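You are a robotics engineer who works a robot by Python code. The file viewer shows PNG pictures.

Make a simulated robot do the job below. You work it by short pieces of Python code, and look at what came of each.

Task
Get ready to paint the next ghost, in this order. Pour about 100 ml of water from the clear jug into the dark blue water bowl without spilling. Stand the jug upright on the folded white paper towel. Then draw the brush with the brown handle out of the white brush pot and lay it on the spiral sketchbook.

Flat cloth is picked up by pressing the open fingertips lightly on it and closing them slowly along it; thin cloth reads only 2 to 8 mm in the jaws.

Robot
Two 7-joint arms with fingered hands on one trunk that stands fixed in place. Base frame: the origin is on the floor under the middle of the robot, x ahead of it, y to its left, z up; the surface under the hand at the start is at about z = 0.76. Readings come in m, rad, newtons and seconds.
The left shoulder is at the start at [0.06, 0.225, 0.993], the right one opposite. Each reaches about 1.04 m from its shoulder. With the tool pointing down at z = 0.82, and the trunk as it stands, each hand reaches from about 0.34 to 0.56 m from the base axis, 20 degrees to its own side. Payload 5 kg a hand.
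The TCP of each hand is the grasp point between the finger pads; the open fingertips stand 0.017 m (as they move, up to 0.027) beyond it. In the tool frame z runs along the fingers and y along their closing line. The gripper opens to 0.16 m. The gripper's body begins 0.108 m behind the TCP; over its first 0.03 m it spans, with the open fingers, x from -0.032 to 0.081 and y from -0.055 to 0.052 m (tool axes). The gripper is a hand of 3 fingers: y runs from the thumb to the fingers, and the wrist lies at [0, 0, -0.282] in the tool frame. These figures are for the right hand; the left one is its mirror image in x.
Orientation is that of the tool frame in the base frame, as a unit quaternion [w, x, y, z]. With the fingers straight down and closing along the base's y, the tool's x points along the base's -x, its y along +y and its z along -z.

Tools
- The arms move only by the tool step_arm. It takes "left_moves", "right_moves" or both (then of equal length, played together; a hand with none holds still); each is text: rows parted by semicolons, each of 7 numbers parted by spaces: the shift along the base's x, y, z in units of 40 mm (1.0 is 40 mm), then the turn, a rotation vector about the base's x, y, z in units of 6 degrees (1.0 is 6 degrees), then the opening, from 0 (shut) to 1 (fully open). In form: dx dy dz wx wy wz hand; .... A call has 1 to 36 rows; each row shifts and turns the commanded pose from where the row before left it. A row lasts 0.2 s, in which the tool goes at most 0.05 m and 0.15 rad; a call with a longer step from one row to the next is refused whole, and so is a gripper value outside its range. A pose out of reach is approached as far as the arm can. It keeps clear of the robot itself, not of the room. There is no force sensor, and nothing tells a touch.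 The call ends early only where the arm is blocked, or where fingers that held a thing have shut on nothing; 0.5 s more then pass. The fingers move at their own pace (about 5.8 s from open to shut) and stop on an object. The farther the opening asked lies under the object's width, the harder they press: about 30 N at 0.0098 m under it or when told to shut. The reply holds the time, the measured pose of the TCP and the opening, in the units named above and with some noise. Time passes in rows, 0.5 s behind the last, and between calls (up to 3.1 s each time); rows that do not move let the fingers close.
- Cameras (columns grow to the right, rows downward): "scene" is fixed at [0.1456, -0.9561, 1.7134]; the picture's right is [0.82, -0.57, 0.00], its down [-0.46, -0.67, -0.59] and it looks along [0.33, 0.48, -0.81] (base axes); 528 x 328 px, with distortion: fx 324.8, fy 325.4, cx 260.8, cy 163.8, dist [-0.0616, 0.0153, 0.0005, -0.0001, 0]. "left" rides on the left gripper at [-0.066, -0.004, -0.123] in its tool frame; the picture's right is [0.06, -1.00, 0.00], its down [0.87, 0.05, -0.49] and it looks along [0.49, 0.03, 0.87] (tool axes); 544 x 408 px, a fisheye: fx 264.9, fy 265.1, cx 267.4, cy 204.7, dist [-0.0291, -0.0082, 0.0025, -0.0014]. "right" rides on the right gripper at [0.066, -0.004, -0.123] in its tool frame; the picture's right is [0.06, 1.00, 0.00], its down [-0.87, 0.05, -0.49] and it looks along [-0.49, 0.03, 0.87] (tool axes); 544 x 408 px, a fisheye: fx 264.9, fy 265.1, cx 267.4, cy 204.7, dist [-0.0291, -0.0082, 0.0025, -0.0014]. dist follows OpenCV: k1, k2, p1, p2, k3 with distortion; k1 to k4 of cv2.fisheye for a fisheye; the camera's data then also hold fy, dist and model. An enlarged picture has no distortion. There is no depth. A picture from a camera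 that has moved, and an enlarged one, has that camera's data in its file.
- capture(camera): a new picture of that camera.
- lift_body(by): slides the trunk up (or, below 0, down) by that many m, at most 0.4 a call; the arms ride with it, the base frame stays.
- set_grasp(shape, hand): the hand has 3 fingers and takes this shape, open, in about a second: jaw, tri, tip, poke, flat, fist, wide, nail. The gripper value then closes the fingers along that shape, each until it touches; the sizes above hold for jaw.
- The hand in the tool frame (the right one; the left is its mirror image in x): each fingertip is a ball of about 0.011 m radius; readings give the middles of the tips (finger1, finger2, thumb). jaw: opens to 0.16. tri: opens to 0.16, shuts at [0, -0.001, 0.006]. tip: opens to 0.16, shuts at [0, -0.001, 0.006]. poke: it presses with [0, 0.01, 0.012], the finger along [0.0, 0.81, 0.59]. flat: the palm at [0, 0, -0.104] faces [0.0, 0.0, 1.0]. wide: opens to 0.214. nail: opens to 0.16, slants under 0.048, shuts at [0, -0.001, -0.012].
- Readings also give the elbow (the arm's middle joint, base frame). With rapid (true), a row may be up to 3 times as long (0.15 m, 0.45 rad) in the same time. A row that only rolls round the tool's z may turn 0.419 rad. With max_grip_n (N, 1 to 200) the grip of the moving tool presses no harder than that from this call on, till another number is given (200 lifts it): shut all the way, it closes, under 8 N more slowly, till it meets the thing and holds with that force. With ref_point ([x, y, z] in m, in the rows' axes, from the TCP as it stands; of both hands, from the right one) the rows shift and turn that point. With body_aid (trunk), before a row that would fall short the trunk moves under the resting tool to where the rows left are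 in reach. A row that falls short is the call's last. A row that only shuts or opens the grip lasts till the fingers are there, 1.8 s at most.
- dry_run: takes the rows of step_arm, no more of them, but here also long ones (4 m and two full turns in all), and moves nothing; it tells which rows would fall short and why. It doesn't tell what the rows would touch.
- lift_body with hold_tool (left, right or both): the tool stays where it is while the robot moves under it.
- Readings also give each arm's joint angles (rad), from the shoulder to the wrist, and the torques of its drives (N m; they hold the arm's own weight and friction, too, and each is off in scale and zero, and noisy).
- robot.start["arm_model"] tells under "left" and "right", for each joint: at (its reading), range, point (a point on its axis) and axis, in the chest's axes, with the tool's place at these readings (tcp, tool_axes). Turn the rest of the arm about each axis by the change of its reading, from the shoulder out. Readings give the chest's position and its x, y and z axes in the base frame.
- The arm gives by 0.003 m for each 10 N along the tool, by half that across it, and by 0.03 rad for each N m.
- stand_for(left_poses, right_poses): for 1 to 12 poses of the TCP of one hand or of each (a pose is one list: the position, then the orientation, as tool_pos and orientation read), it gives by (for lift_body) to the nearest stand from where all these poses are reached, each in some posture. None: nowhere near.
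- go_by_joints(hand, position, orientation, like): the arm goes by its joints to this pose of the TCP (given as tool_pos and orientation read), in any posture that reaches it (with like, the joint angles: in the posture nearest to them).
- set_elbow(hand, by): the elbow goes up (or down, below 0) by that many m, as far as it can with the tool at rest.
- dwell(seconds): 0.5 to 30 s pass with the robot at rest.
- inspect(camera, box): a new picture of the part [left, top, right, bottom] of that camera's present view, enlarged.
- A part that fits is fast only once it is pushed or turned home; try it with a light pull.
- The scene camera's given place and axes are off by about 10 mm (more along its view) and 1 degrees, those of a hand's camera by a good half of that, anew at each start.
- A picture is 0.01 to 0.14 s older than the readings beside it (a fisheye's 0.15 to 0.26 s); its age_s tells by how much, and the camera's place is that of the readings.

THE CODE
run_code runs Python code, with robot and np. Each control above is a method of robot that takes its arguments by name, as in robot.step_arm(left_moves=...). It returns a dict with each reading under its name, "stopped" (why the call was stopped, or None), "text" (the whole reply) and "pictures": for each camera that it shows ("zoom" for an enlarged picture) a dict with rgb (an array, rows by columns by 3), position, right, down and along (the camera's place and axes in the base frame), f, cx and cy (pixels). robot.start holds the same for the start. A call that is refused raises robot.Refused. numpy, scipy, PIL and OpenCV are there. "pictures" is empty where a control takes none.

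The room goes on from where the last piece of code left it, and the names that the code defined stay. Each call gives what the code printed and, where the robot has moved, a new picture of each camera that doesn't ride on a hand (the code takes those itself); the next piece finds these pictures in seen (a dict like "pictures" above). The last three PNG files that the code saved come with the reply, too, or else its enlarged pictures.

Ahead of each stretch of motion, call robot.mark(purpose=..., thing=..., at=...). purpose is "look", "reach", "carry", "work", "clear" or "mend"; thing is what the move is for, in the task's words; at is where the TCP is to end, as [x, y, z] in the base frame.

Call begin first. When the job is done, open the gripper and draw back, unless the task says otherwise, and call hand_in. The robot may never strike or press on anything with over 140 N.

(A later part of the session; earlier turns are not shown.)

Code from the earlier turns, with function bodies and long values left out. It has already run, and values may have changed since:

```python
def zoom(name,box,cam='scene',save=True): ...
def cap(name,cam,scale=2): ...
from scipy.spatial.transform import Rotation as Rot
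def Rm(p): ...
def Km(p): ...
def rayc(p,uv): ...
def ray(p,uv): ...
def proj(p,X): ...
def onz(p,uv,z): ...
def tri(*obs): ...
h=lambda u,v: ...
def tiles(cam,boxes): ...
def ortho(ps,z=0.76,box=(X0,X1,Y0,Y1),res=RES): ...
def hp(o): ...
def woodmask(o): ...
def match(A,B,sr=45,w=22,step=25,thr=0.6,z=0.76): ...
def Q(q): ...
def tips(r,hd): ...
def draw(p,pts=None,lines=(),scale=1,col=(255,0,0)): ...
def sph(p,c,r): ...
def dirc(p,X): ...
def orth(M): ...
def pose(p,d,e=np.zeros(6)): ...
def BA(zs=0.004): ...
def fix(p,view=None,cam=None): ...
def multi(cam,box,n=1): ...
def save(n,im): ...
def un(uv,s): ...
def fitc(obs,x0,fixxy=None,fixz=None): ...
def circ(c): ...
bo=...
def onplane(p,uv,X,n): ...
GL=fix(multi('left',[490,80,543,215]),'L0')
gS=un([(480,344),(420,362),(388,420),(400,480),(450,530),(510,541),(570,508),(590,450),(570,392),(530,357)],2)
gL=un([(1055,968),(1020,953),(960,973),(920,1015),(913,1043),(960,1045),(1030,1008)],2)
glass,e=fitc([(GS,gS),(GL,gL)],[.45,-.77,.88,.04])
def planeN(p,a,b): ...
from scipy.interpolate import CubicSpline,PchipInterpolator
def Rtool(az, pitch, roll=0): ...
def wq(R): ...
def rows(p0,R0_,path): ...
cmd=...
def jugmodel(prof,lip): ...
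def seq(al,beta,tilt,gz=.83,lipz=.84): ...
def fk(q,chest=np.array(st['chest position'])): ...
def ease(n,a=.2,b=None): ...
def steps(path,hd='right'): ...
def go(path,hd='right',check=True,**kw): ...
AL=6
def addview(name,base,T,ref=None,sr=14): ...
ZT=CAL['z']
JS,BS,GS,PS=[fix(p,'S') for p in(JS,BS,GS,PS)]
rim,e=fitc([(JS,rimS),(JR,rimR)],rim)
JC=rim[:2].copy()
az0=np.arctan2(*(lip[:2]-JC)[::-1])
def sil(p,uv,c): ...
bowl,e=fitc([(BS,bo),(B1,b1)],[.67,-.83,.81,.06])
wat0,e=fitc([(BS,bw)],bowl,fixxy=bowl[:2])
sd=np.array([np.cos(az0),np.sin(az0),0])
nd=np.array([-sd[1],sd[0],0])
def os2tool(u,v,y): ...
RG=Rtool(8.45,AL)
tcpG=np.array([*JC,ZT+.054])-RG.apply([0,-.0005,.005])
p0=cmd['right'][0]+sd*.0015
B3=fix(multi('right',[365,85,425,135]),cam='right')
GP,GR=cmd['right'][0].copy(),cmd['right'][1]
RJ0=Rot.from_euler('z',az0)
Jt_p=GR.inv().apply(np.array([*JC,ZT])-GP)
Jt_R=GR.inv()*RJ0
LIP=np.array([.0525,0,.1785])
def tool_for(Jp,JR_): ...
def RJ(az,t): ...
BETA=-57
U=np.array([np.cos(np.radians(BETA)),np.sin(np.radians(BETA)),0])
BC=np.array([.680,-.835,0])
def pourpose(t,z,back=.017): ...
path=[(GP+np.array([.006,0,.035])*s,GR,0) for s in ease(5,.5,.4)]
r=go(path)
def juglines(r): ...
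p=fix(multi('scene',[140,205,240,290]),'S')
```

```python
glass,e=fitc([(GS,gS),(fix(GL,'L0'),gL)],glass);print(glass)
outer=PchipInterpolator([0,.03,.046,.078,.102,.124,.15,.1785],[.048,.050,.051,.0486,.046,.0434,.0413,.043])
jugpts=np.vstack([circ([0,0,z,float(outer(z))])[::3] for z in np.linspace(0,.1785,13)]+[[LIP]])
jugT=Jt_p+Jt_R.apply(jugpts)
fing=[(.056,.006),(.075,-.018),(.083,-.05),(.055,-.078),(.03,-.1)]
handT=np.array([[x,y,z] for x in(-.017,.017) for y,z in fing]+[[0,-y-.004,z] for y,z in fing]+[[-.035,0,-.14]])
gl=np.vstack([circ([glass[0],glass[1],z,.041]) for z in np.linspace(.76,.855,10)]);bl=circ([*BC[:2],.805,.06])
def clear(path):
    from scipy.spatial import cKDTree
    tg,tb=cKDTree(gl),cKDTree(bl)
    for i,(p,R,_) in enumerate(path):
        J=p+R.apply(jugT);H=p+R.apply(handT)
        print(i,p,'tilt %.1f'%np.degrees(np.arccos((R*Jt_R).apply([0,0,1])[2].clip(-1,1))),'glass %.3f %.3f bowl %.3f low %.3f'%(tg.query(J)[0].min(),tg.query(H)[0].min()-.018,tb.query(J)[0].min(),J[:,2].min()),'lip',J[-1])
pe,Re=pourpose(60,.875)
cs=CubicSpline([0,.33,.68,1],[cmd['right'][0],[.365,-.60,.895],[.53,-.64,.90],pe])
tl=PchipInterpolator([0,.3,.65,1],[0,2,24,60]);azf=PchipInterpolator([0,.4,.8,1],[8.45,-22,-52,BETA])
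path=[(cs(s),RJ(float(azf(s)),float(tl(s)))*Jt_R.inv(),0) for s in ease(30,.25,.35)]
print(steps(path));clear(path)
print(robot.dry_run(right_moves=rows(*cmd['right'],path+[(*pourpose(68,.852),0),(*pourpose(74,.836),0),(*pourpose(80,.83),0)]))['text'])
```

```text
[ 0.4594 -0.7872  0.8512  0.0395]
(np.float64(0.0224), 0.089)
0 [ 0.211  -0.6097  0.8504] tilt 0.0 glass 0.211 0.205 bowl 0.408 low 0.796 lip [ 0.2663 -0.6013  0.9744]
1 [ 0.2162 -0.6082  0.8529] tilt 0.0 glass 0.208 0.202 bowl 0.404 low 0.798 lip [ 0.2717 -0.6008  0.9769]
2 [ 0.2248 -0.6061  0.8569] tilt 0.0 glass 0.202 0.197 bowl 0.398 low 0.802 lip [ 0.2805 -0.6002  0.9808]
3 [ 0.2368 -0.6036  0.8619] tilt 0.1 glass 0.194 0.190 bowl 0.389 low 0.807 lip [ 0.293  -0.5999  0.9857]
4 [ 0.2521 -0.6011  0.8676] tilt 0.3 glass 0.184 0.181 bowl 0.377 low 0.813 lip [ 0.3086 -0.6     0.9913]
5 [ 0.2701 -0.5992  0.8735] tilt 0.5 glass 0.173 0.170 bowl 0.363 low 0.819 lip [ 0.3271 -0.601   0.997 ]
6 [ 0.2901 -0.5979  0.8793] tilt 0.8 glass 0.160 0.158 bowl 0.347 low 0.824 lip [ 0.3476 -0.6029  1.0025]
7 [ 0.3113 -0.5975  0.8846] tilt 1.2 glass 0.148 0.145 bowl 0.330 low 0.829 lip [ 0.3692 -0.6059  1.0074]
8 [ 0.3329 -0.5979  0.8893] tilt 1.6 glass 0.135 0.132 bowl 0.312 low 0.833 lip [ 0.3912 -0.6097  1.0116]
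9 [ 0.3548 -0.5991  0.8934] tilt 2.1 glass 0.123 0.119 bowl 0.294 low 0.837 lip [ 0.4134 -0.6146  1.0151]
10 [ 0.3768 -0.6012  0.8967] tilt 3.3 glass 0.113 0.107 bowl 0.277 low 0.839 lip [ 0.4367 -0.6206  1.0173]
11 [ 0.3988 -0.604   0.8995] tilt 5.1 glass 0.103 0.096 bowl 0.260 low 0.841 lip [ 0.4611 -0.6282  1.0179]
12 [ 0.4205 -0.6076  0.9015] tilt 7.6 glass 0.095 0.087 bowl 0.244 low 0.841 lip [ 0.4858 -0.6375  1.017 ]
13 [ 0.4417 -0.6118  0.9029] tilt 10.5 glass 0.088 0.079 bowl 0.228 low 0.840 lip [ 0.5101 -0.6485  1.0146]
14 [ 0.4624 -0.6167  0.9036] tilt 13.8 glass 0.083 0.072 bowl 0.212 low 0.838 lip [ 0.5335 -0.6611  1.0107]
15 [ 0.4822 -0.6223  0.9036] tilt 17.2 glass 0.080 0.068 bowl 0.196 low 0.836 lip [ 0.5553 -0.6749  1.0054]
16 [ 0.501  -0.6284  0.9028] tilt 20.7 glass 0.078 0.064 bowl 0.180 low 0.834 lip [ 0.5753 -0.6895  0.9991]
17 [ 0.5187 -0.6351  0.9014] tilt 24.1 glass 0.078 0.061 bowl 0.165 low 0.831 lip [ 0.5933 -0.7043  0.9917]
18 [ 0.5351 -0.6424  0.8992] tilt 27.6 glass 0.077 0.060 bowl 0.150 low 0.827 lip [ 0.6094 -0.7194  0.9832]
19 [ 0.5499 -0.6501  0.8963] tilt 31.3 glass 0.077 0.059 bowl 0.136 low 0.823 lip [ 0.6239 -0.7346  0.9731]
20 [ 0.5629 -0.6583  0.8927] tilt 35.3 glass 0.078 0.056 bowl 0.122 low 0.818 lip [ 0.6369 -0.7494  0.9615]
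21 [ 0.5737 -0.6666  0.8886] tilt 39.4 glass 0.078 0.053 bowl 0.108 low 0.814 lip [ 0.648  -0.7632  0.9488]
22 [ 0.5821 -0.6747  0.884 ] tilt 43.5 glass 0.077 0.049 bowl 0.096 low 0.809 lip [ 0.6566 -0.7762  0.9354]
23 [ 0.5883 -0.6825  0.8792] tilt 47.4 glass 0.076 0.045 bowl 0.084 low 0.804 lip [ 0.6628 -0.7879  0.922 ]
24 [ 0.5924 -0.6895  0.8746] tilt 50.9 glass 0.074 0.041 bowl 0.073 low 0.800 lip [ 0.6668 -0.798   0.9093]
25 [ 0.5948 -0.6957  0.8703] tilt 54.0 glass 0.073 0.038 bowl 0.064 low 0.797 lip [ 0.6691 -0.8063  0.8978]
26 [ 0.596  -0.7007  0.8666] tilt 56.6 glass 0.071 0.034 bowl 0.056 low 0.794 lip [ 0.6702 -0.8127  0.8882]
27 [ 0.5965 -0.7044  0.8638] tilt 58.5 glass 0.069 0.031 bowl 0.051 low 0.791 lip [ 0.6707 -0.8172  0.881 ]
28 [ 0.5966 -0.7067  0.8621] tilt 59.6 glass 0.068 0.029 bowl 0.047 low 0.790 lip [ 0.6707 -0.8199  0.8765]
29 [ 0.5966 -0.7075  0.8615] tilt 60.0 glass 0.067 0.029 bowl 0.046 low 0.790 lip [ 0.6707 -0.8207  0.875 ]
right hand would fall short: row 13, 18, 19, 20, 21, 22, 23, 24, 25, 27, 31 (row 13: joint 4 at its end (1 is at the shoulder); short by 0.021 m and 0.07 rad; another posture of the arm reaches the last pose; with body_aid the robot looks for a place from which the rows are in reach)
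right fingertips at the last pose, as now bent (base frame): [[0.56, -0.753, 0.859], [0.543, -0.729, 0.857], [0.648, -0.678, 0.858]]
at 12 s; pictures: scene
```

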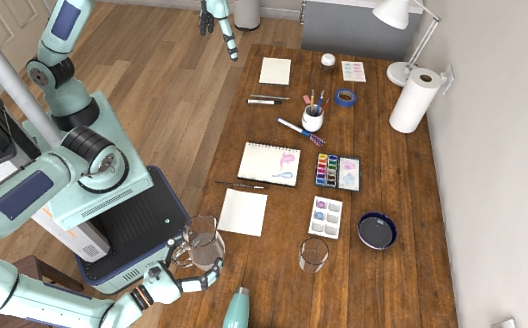

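```python
def carry(azs,tls,n=32):
    pe,Re=pourpose(60,.877)
    cs=CubicSpline([0,.33,.68,1],[cmd['right'][0],[.365,-.61,.895],[.535,-.645,.905],pe])
    tl=PchipInterpolator([0,.3,.65,1],[0,*tls,60]);azf=PchipInterpolator([0,.4,.75,1],[8.45,*azs,BETA])
    return [(cs(s),RJ(float(azf(s)),float(tl(s)))*Jt_R.inv(),0) for s in ease(n,.25,.35)]
def setbeta(b):
    global BETA,U
    BETA=b;U=np.array([np.cos(np.radians(BETA)),np.sin(np.radians(BETA)),0])
for b,azs,tls in((-57,(-5,-33),(2,24)),(-57,(-12,-40),(4,28)),(-57,(2,-22),(4,28)),(-54,(-5,-33),(8,34))):
    setbeta(b);path=carry(azs,tls)
    wd=[np.linalg.norm(p+R.apply([0,0,-.282])-[.061,-.225,.992]) for p,R,_ in path]
    print(b,azs,tls,round(min(wd),3),robot.dry_run(right_moves=rows(*cmd['right'],path+[(*pourpose(68,.852),0),(*pourpose(74,.836),0),(*pourpose(80,.83),0)]))['text'].split('\n')[0])
```

```text
-57 (-5, -33) (2, 24) 0.369 every row is in reach
-57 (-12, -40) (4, 28) 0.339 every row is in reach
-57 (2, -22) (4, 28) 0.405 every row is in reach
-54 (-5, -33) (8, 34) 0.374 every row is in reach
at 12 s; pictures: scene
```

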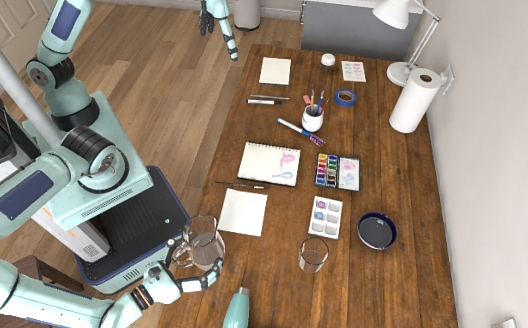

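```python
setbeta(-57)
def carry(azs,tls,n=30):
    pe,Re=pourpose(52,.90)
    cs=CubicSpline([0,.33,.68,1],[cmd['right'][0],[.365,-.61,.895],[.53,-.645,.905],pe])
    tl=PchipInterpolator([0,.3,.65,1],[0,*tls,52]);azf=PchipInterpolator([0,.4,.75,1],[8.45,*azs,BETA])
    return [(cs(s),RJ(float(azf(s)),float(tl(s)))*Jt_R.inv(),0) for s in ease(n,.25,.35)]
path=carry((-5,-33),(2,21));print(steps(path));clear(path[10::3]+path[-1:])
r=go(path)
R5=cap('R5','right')
def look(r,n='a'):
    p=fix(multi('scene',[305,180,410,260],2),'S');save(n,draw(p,*juglines(r),scale=3));return p
pa=look(r)
```

```text
(np.float64(0.0224), 0.089)
0 [ 0.3768 -0.6112  0.897 ] tilt 3.2 glass 0.104 0.089 bowl 0.271 low 0.840 lip [ 0.4395 -0.6137  1.0177]
1 [ 0.4416 -0.6205  0.9049] tilt 9.4 glass 0.080 0.061 bowl 0.222 low 0.843 lip [ 0.5161 -0.6329  1.0181]
2 [ 0.501  -0.6348  0.9068] tilt 18.1 glass 0.070 0.048 bowl 0.177 low 0.839 lip [ 0.5873 -0.666   1.0072]
3 [ 0.55   -0.6541  0.902 ] tilt 27.3 glass 0.072 0.045 bowl 0.135 low 0.830 lip [ 0.641  -0.7099  0.9864]
4 [ 0.5828 -0.6771  0.8906] tilt 37.8 glass 0.076 0.043 bowl 0.098 low 0.816 lip [ 0.6712 -0.7585  0.9543]
5 [ 0.5961 -0.698   0.8769] tilt 46.9 glass 0.072 0.036 bowl 0.069 low 0.802 lip [ 0.6758 -0.7991  0.9208]
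6 [ 0.5983 -0.7094  0.8684] tilt 51.7 glass 0.068 0.030 bowl 0.054 low 0.794 lip [ 0.6712 -0.8194  0.9014]
7 [ 0.5983 -0.7102  0.8678] tilt 52.0 glass 0.067 0.029 bowl 0.053 low 0.794 lip [ 0.6707 -0.8207  0.9   ]
t 19.9 stopped None pos [0.5981, -0.7121, 0.8681] err [-0.0002 -0.0019  0.0003] rot [-0.0473  0.0614  0.0632] open 0.0909
 q [-1.773, -0.876, -1.751, 1.562, 1.827, -1.484, 0.084] tau [-7.59, 45.45, 18.26, -4.94, -2.87, -0.13, 0.05] elbow [0.1595, -0.59, 1.1265] chest [0.0016, -0.0004, 0.9931] tips [[0.0145, 0.0545, 0.006], [-0.0152, 0.0566, 0.0066], [0.0002, -0.0599, 0.005]]
at 20 s; pictures: scene, R5.png, a.png
```

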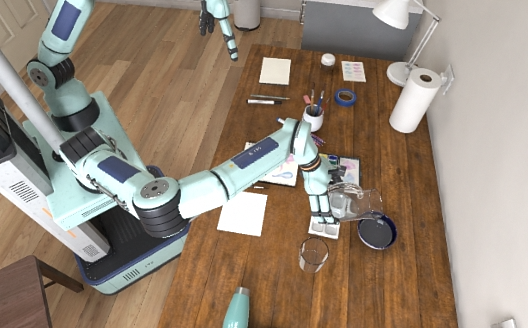

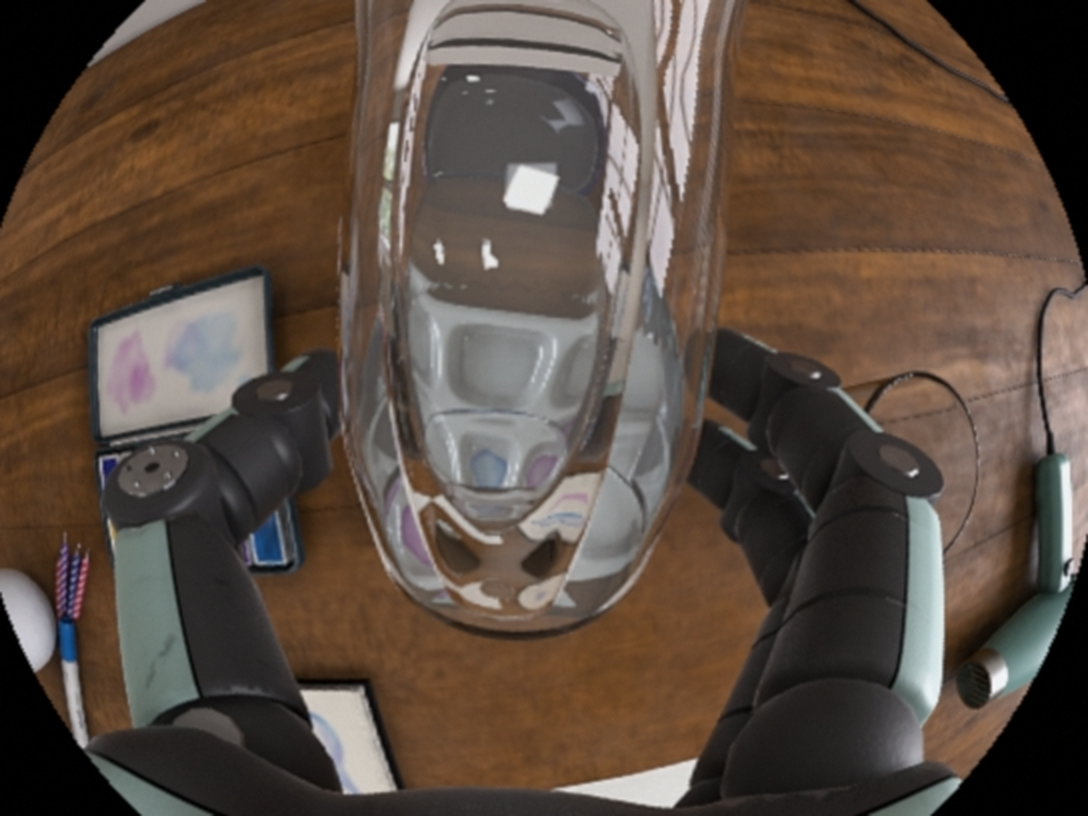

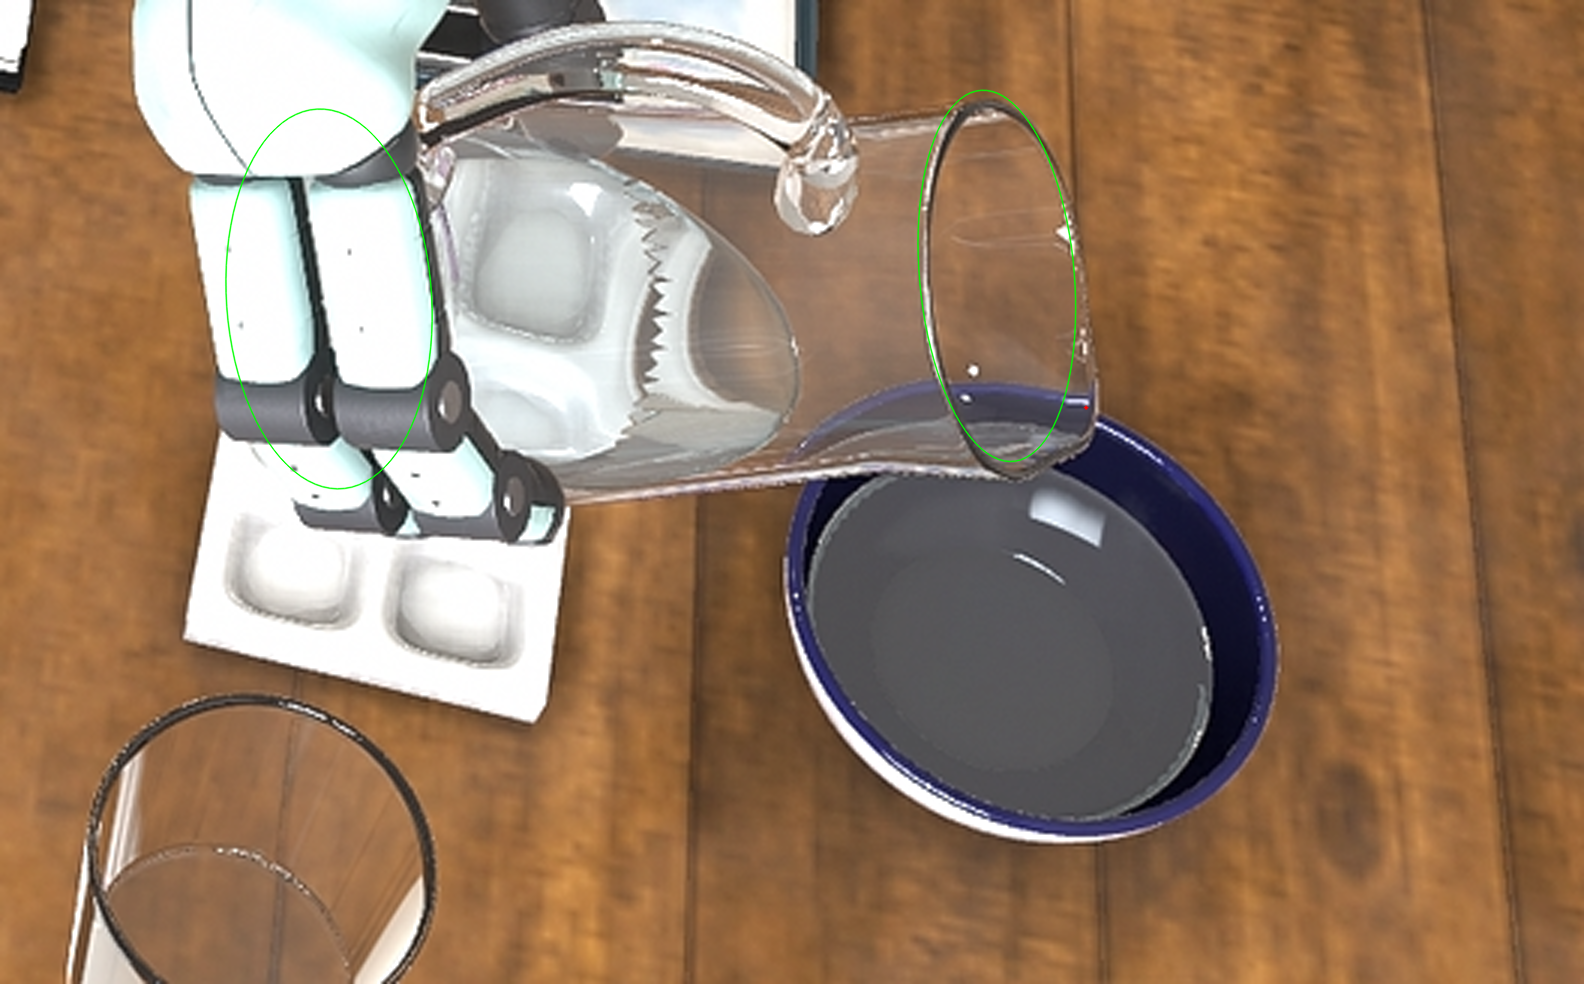

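```python
NL=np.array([-U[1],U[0],0])
lz=PchipInterpolator([40,52,60,68,74,80],[.935,.90,.876,.852,.836,.828])
def pp(t):
    p,R=pourpose(t,float(lz(t)));return (p+NL*.003*np.clip((t-52)/12,0,1),R,0)
path=[pp(52+18*s) for s in ease(17,.2,.75)]
clear(path[::4]);print([round(52+18*s,1) for s in ease(17,.2,.75)])
robot.mark(purpose='work',thing='clear jug, pouring into the dark blue water bowl',at=[float(v) for v in pp(72.5)[0]])
r=go(path);TILT=70
pa=look(r)
B5=fix(multi('scene',[350,205,405,257],2),'S');save('b',draw(B5,lines=[circ(wat0)],scale=3))
```

```text
0 [ 0.5983 -0.71    0.8675] tilt 52.4 glass 0.067 0.030 bowl 0.053 low 0.793 lip [ 0.6708 -0.8207  0.8989]
1 [ 0.5982 -0.7071  0.8637] tilt 58.1 glass 0.069 0.031 bowl 0.049 low 0.791 lip [ 0.672  -0.8199  0.8817]
2 [ 0.5988 -0.7053  0.8597] tilt 64.1 glass 0.070 0.031 bowl 0.042 low 0.790 lip [ 0.6733 -0.8191  0.8634]
3 [ 0.5988 -0.7054  0.8572] tilt 68.4 glass 0.070 0.031 bowl 0.035 low 0.789 lip [ 0.6733 -0.8191  0.8507]
4 [ 0.599  -0.7056  0.8563] tilt 70.0 glass 0.070 0.031 bowl 0.033 low 0.789 lip [ 0.6733 -0.8191  0.8461]
[np.float64(52.4), np.float64(53.4), np.float64(54.9), np.float64(56.5), np.float64(58.1), np.float64(59.7), np.float64(61.2), np.float64(62.7), np.float64(64.1), np.float64(65.4), np.float64(66.6), np.float64(67.6), np.float64(68.4), np.float64(69.1), np.float64(69.6), np.float64(69.9), np.float64(70.0)]
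t 23.9 stopped None pos [0.5974, -0.7056, 0.8554] err [-0.0016  0.     -0.0009] rot [-0.0406 -0.1009  0.0551] open 0.091
 q [-1.934, -0.941, -1.791, 1.19, 2.224, -1.742, -0.119] tau [-9.37, 51.23, 16.73, -4.23, -1.08, 0.1, 0.05] elbow [0.2152, -0.5799, 1.1062] chest [0.0017, -0.0004, 0.9931] tips [[0.0145, 0.0545, 0.006], [-0.0152, 0.0566, 0.0066], [0.0002, -0.0599, 0.005]]
at 24 s; pictures: scene, a.png, b.png
```

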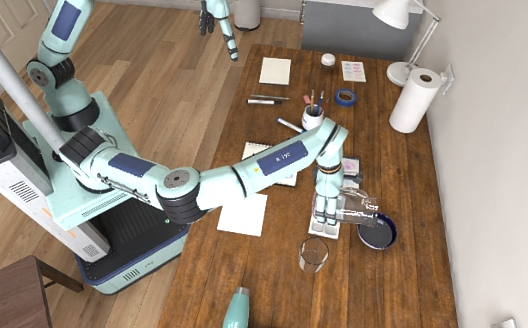

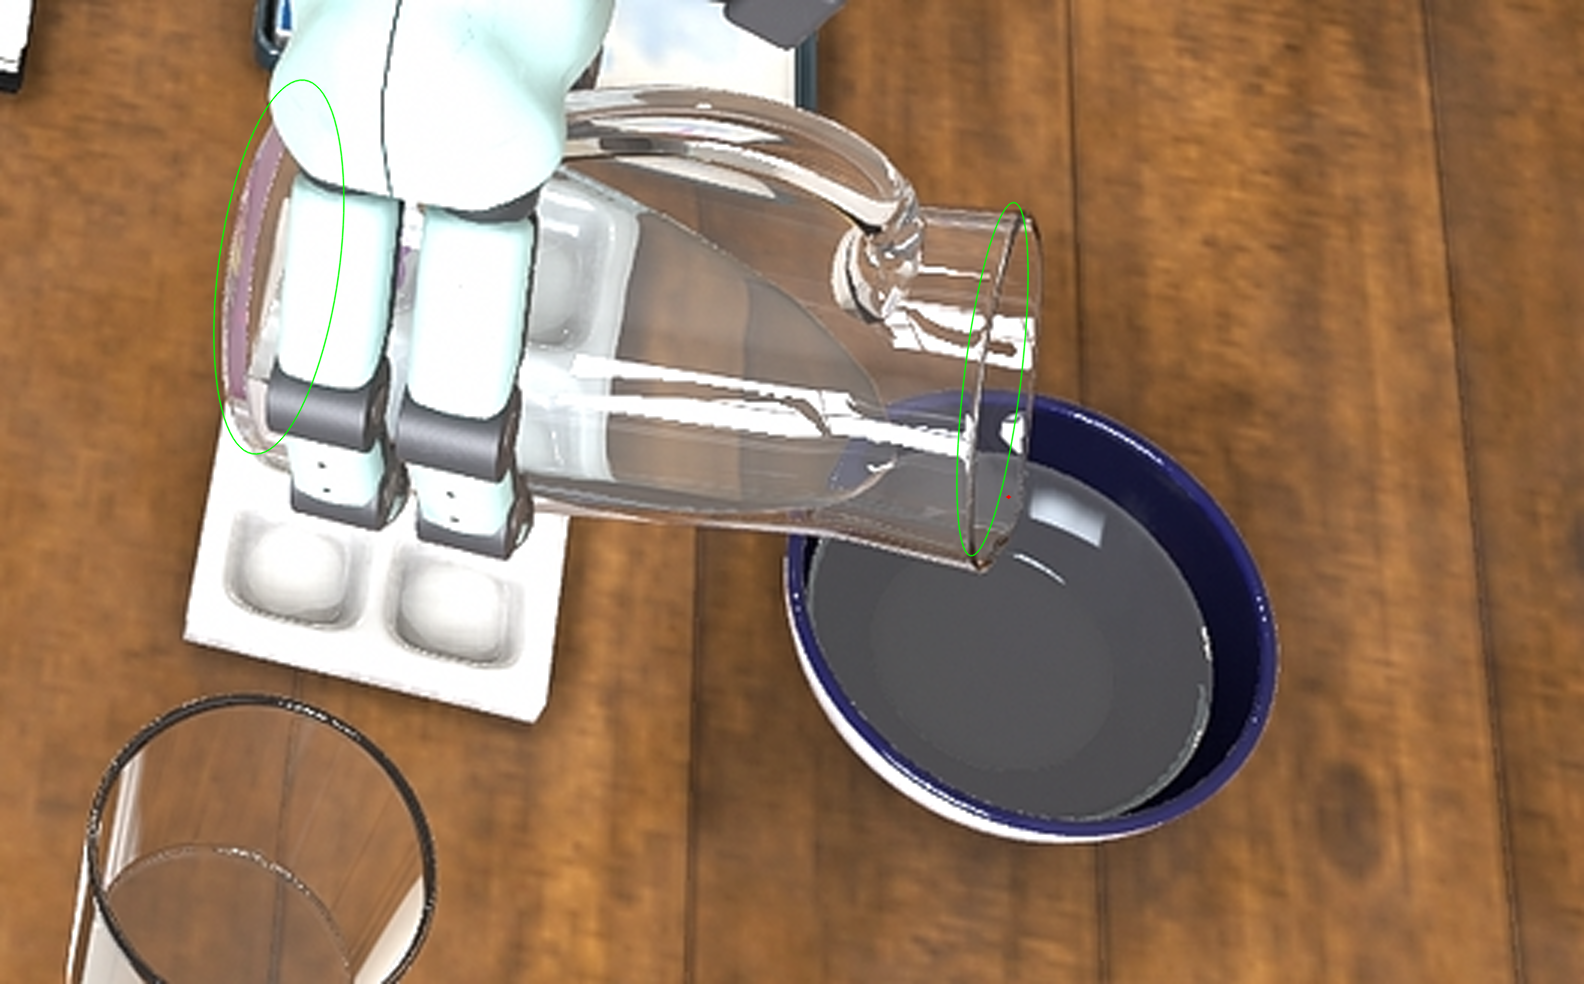

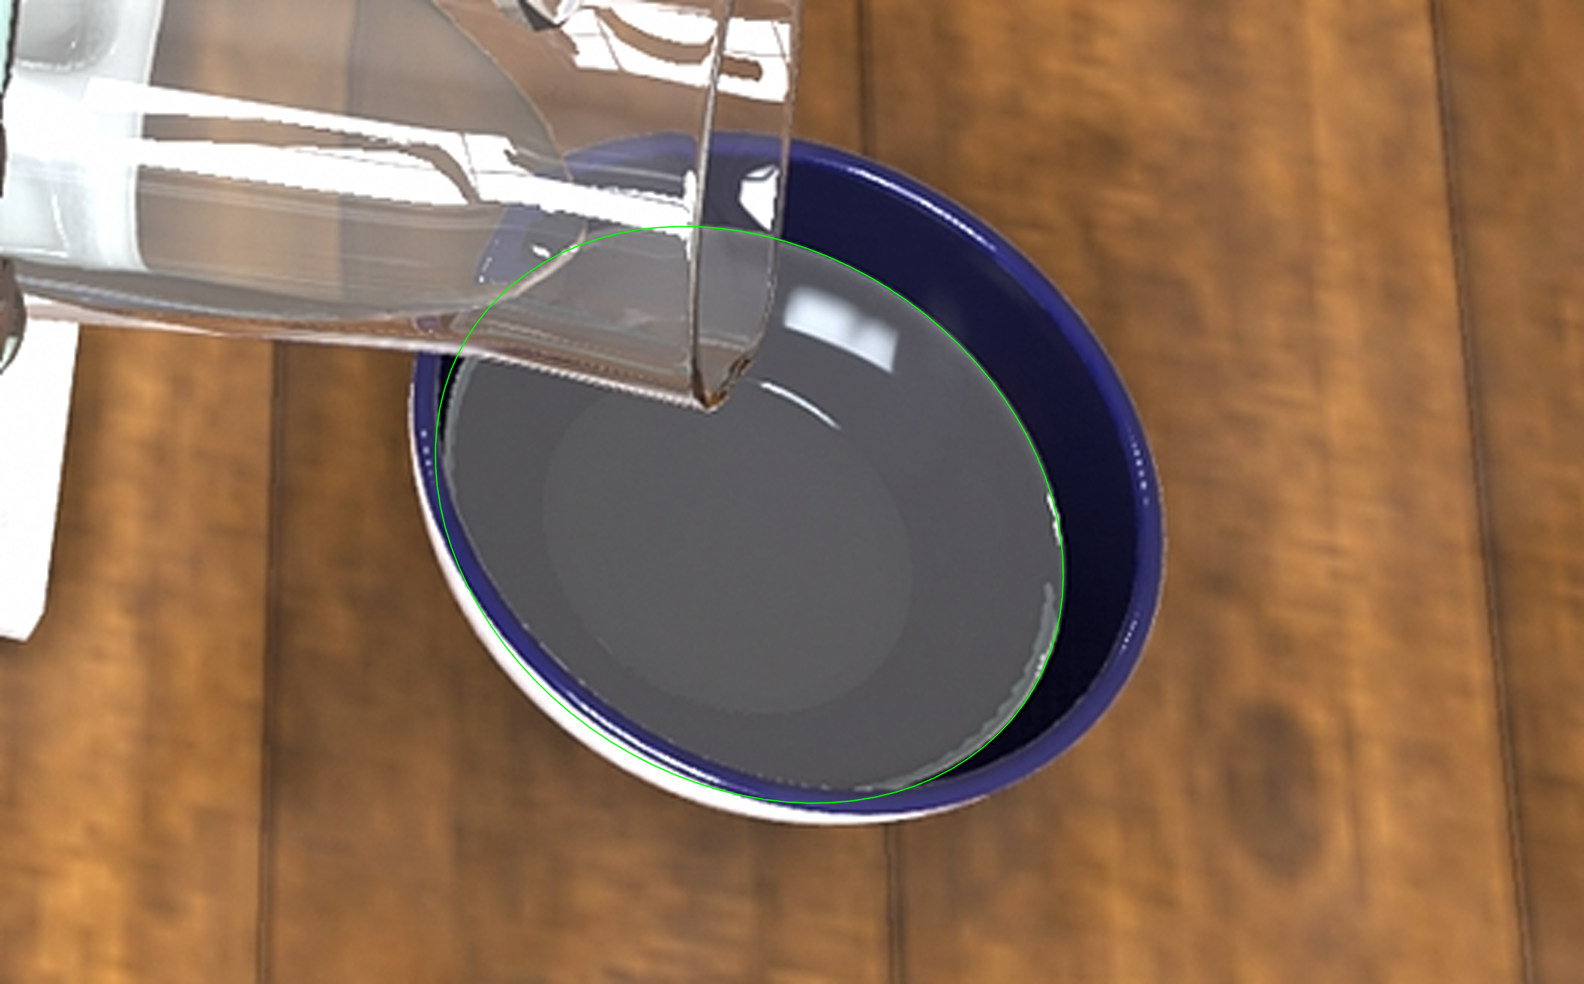

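```python
from scipy.ndimage import map_coordinates,gaussian_filter1d
bowl,_=fitc([(BS,bo)],bowl,fixz=.803);print(bowl)
def gauge(p,angs=np.arange(-85,50,3)):
    g=p['rgb'][...,1].astype(float)*.5+p['rgb'][...,0]*.5;E=[]
    for a in np.radians(angs):
        rr=np.linspace(.035,.0572,120);uv=proj(p,np.c_[bowl[0]+rr*np.cos(a),bowl[1]+rr*np.sin(a),np.full(120,.803)])
        v=map_coordinates(g,uv[:,::-1].T,order=1);k=np.where(v<45)[0]
        if len(k) and k[0]>0:
            k=k[0];f=(v[k-1]-45)/(v[k-1]-v[k]);E.append(uv[k-1]*(1-f)+uv[k]*f)
    return fitc([(p,np.array(E))],[*bowl[:2],.79,.053],fixxy=bowl[:2])+(len(E),)
W0,e,n=gauge(BS);print(W0,e,n,gauge(B5))
def level(nm='b'):
    p=fix(multi('scene',[350,205,405,257],2),'S');w,e,n=gauge(p)
    ml=np.pi*(w[2]-W0[2])*(w[3]**2+w[3]*W0[3]+W0[3]**2)/3*1e6
    print('water',w,e,n,'added ml %.1f'%ml);save(nm,draw(p,lines=[circ(w)],scale=3));return ml
path=[pp(70+3.5*s) for s in ease(8,.3,.5)]
r=go(path);TILT=73.5
pa=look(r);level()
```

```text
[ 0.68   -0.8361  0.803   0.0611]
[ 0.68   -0.8361  0.7852  0.051 ] 0.08 45 (array([ 0.68  , -0.8361,  0.7852,  0.051 ]), 0.09, 44)
t 26.2 stopped None pos [0.5971, -0.7069, 0.8559] err [-0.0023 -0.0005  0.0005] rot [-0.2618  0.3337  0.1268] open 0.091
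 q [-1.977, -0.956, -1.805, 1.091, 2.293, -1.819, -0.148] tau [-9.6, 51.98, 15.42, -3.81, -0.99, 0.25, 0.1] elbow [0.2249, -0.5731, 1.1013] chest [0.0017, -0.0004, 0.9931] tips [[0.0145, 0.0545, 0.006], [-0.0152, 0.0566, 0.0066], [0.0002, -0.0599, 0.005]]
water [ 0.68   -0.8361  0.7903  0.0533] 0.1 44 added ml 44.3
at 27 s; pictures: scene, a.png, b.png
```

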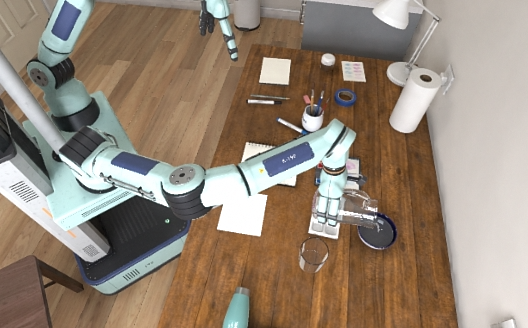

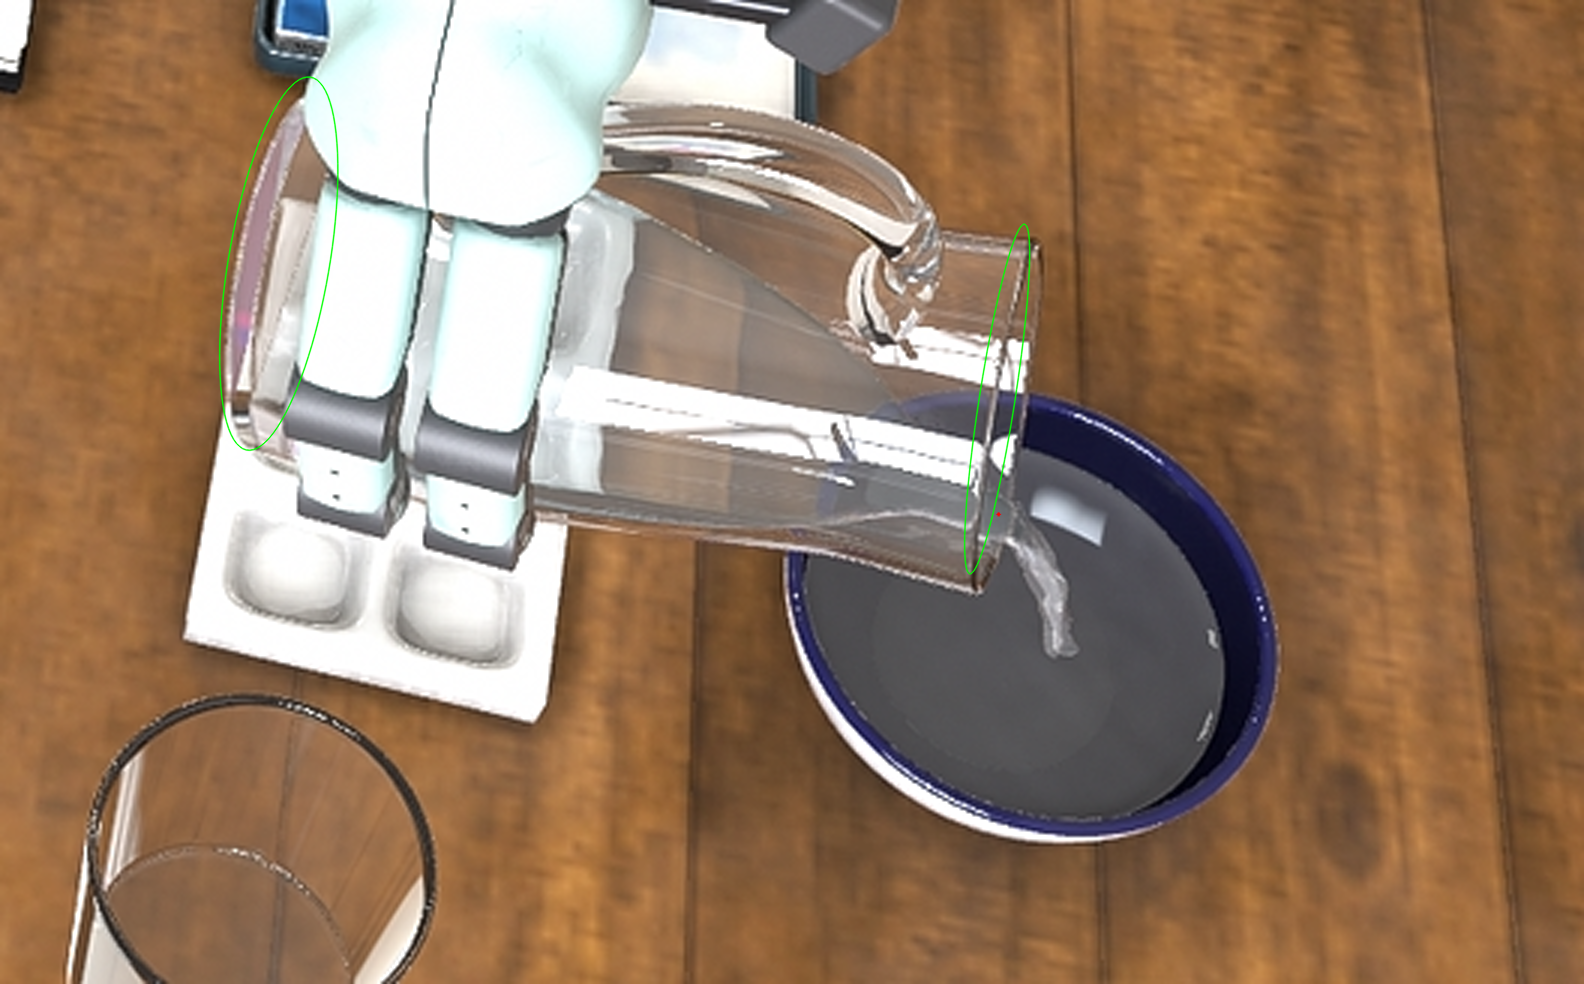

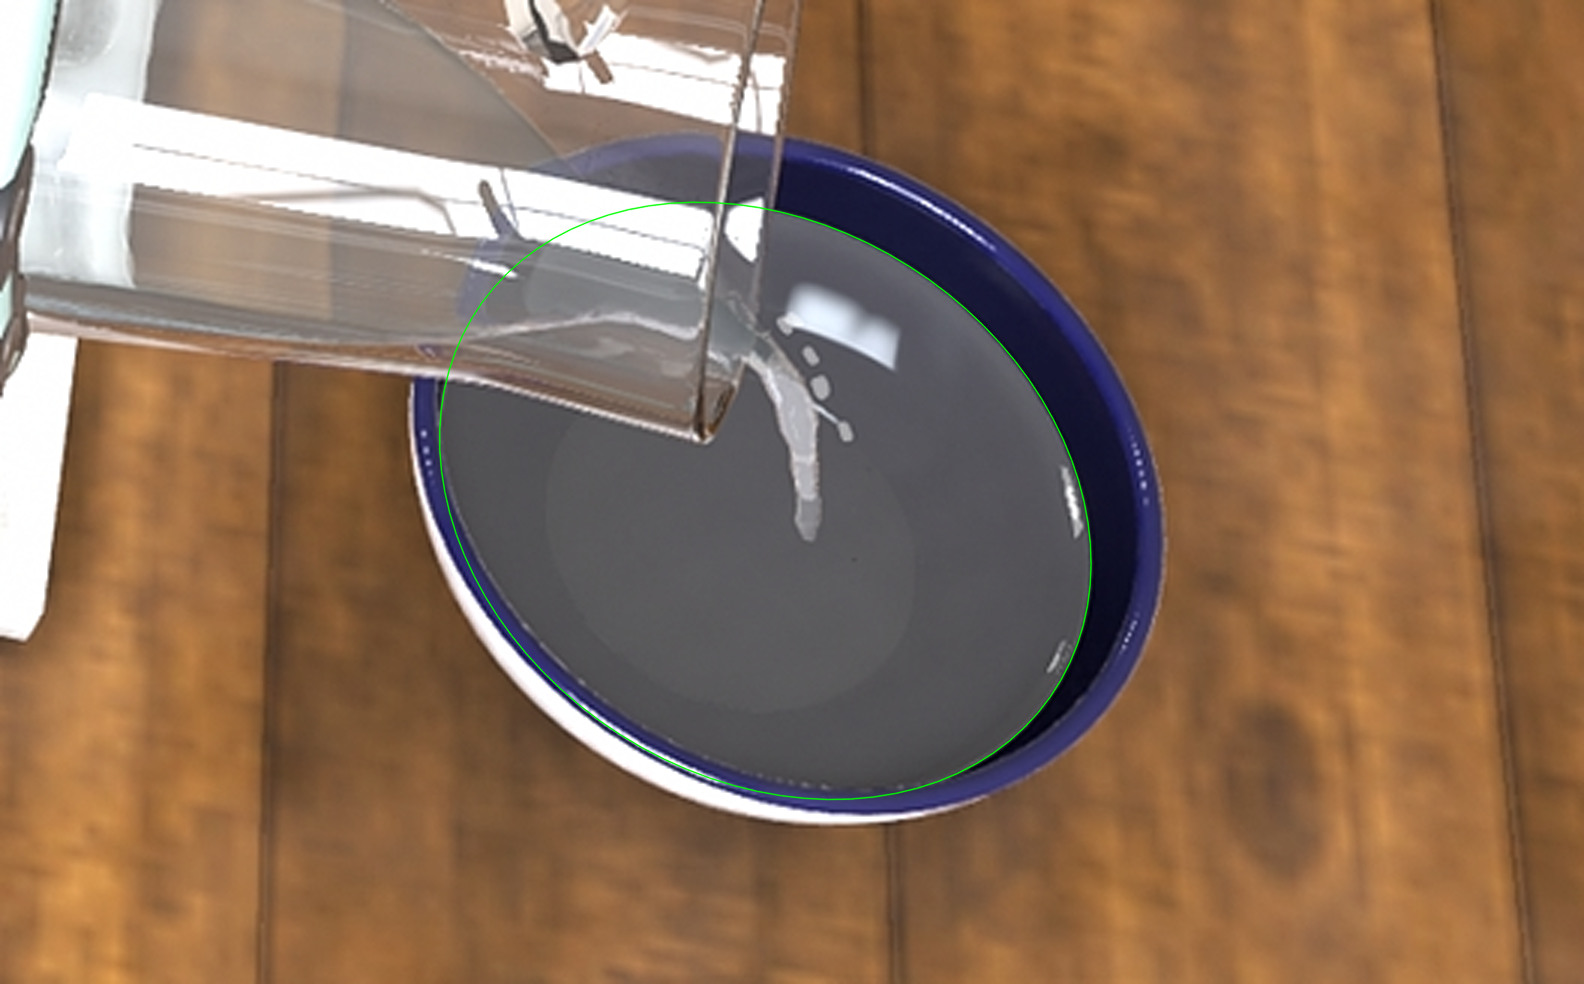

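```python
def level(nm='b',n=1):
    rr=robot.inspect(camera='scene',box=[350,205,405,257])
    p=fix(rr['pictures']['zoom'],'S');w,e,n=gauge(p)
    ml=np.pi*(w[2]-W0[2])*(w[3]**2+w[3]*W0[3]+W0[3]**2)/3*1e6
    print(rr.get('t'),'water',w,e,n,'added ml %.1f'%ml);save(nm,draw(p,lines=[circ(w)],scale=2));return ml
level('b');level('c')
```

```text
None water [ 0.68   -0.8361  0.7926  0.0542] 0.05 44 added ml 65.0
None water [ 0.68   -0.8361  0.7928  0.0543] 0.06 44 added ml 66.3
at 31 s; pictures: b.png, c.png
```

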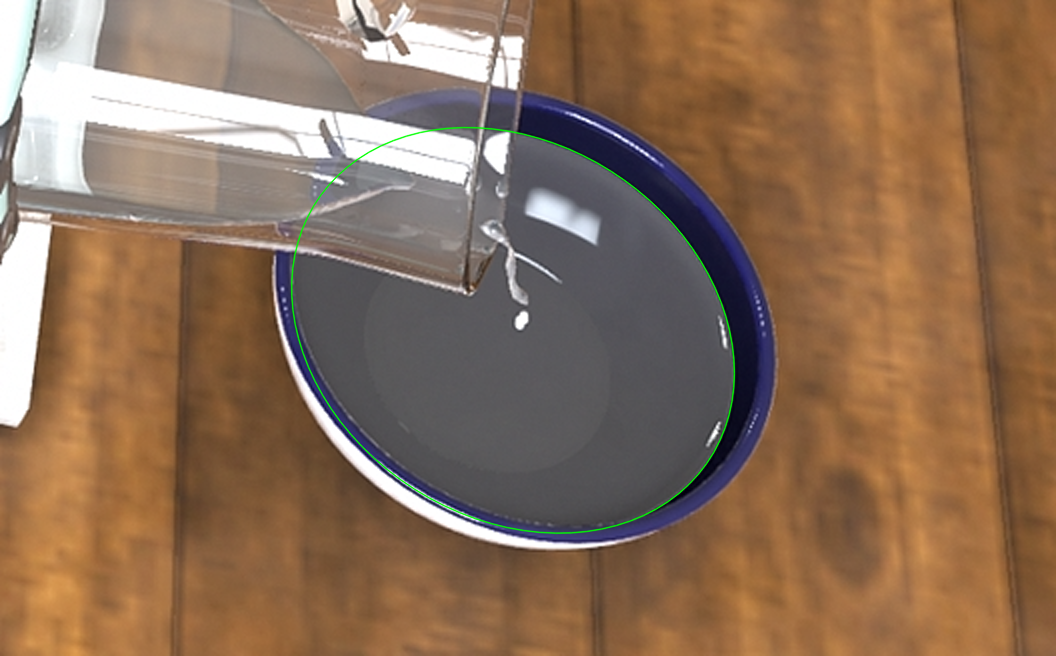

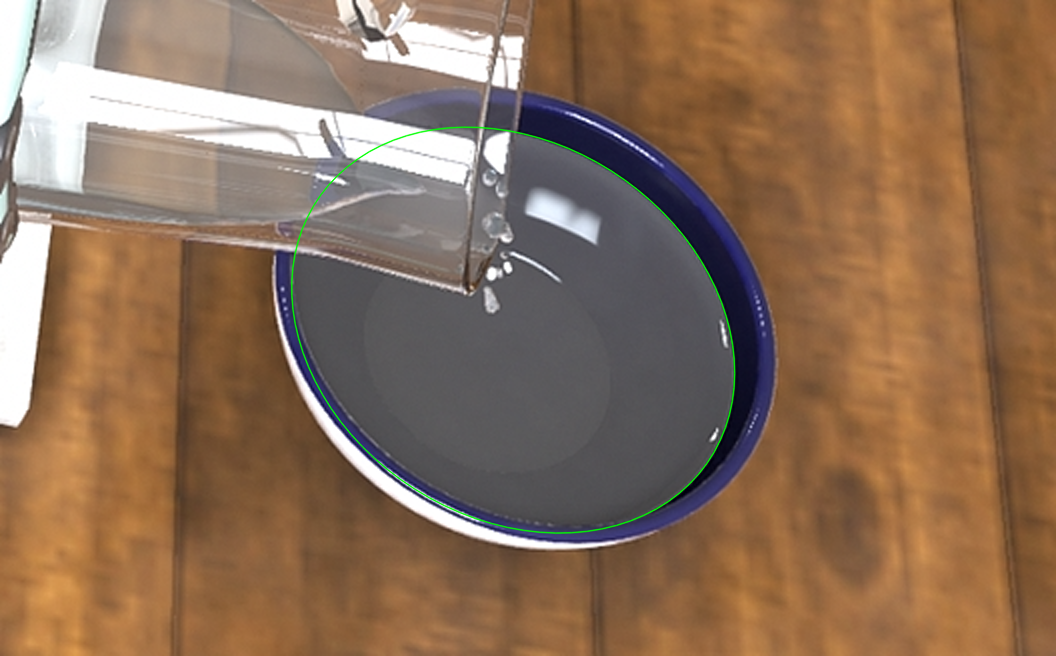

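```python
r=go([pp(73.5+1.8*s) for s in ease(4,.4,.5)],check=False);TILT=75.3
for i in range(12):
    ml=level('b')
    if ml>94.5: break
r=go([pp(TILT+(60-TILT)*s) for s in ease(8,.3,.4)],check=False);TILT=60
level('b');pa=look(r)
```

```text
t 35.4 stopped None pos [0.5998, -0.707, 0.8571] err [ 0.     -0.0001  0.0007] rot [ 0.2007 -0.1488  0.137 ] open 0.091
 q [-2.004, -0.969, -1.808, 1.025, 2.337, -1.862, -0.169] tau [-8.7, 52.66, 14.89, -3.19, -0.78, 0.3, 0.08] elbow [0.2361, -0.5724, 1.0983] chest [0.0017, -0.0003, 0.9931] tips [[0.0145, 0.0545, 0.006], [-0.0152, 0.0566, 0.0066], [0.0002, -0.0599, 0.005]]
None water [ 0.68   -0.8361  0.7945  0.055 ] 0.1 44 added ml 82.5
None water [ 0.68   -0.8361  0.795   0.0551] 0.09 44 added ml 87.1
None water [ 0.68   -0.8361  0.7949  0.0554] 0.23 44 added ml 86.9
None water [ 0.68   -0.8361  0.7955  0.0555] 0.11 44 added ml 92.4
None water [ 0.68   -0.8361  0.7962  0.0555] 0.07 44 added ml 98.2
t 40.0 stopped None pos [0.5965, -0.7069, 0.8626] err [-0.0018 -0.0005  0.0001] rot [-0.2361  0.2009 -0.1236] open 0.091
 q [-1.838, -0.892, -1.768, 1.415, 2.018, -1.581, -0.014] tau [-8.3, 47.26, 17.83, -4.77, -1.83, 0.02, 0.03] elbow [0.181, -0.5878, 1.1207] chest [0.0015, -0.0004, 0.9931] tips [[0.0145, 0.0545, 0.006], [-0.0152, 0.0566, 0.0066], [0.0002, -0.0599, 0.005]]
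None water [ 0.68   -0.8361  0.7966  0.0556] 0.05 40 added ml 102.5
at 40 s; pictures: scene, b.png, a.png
```

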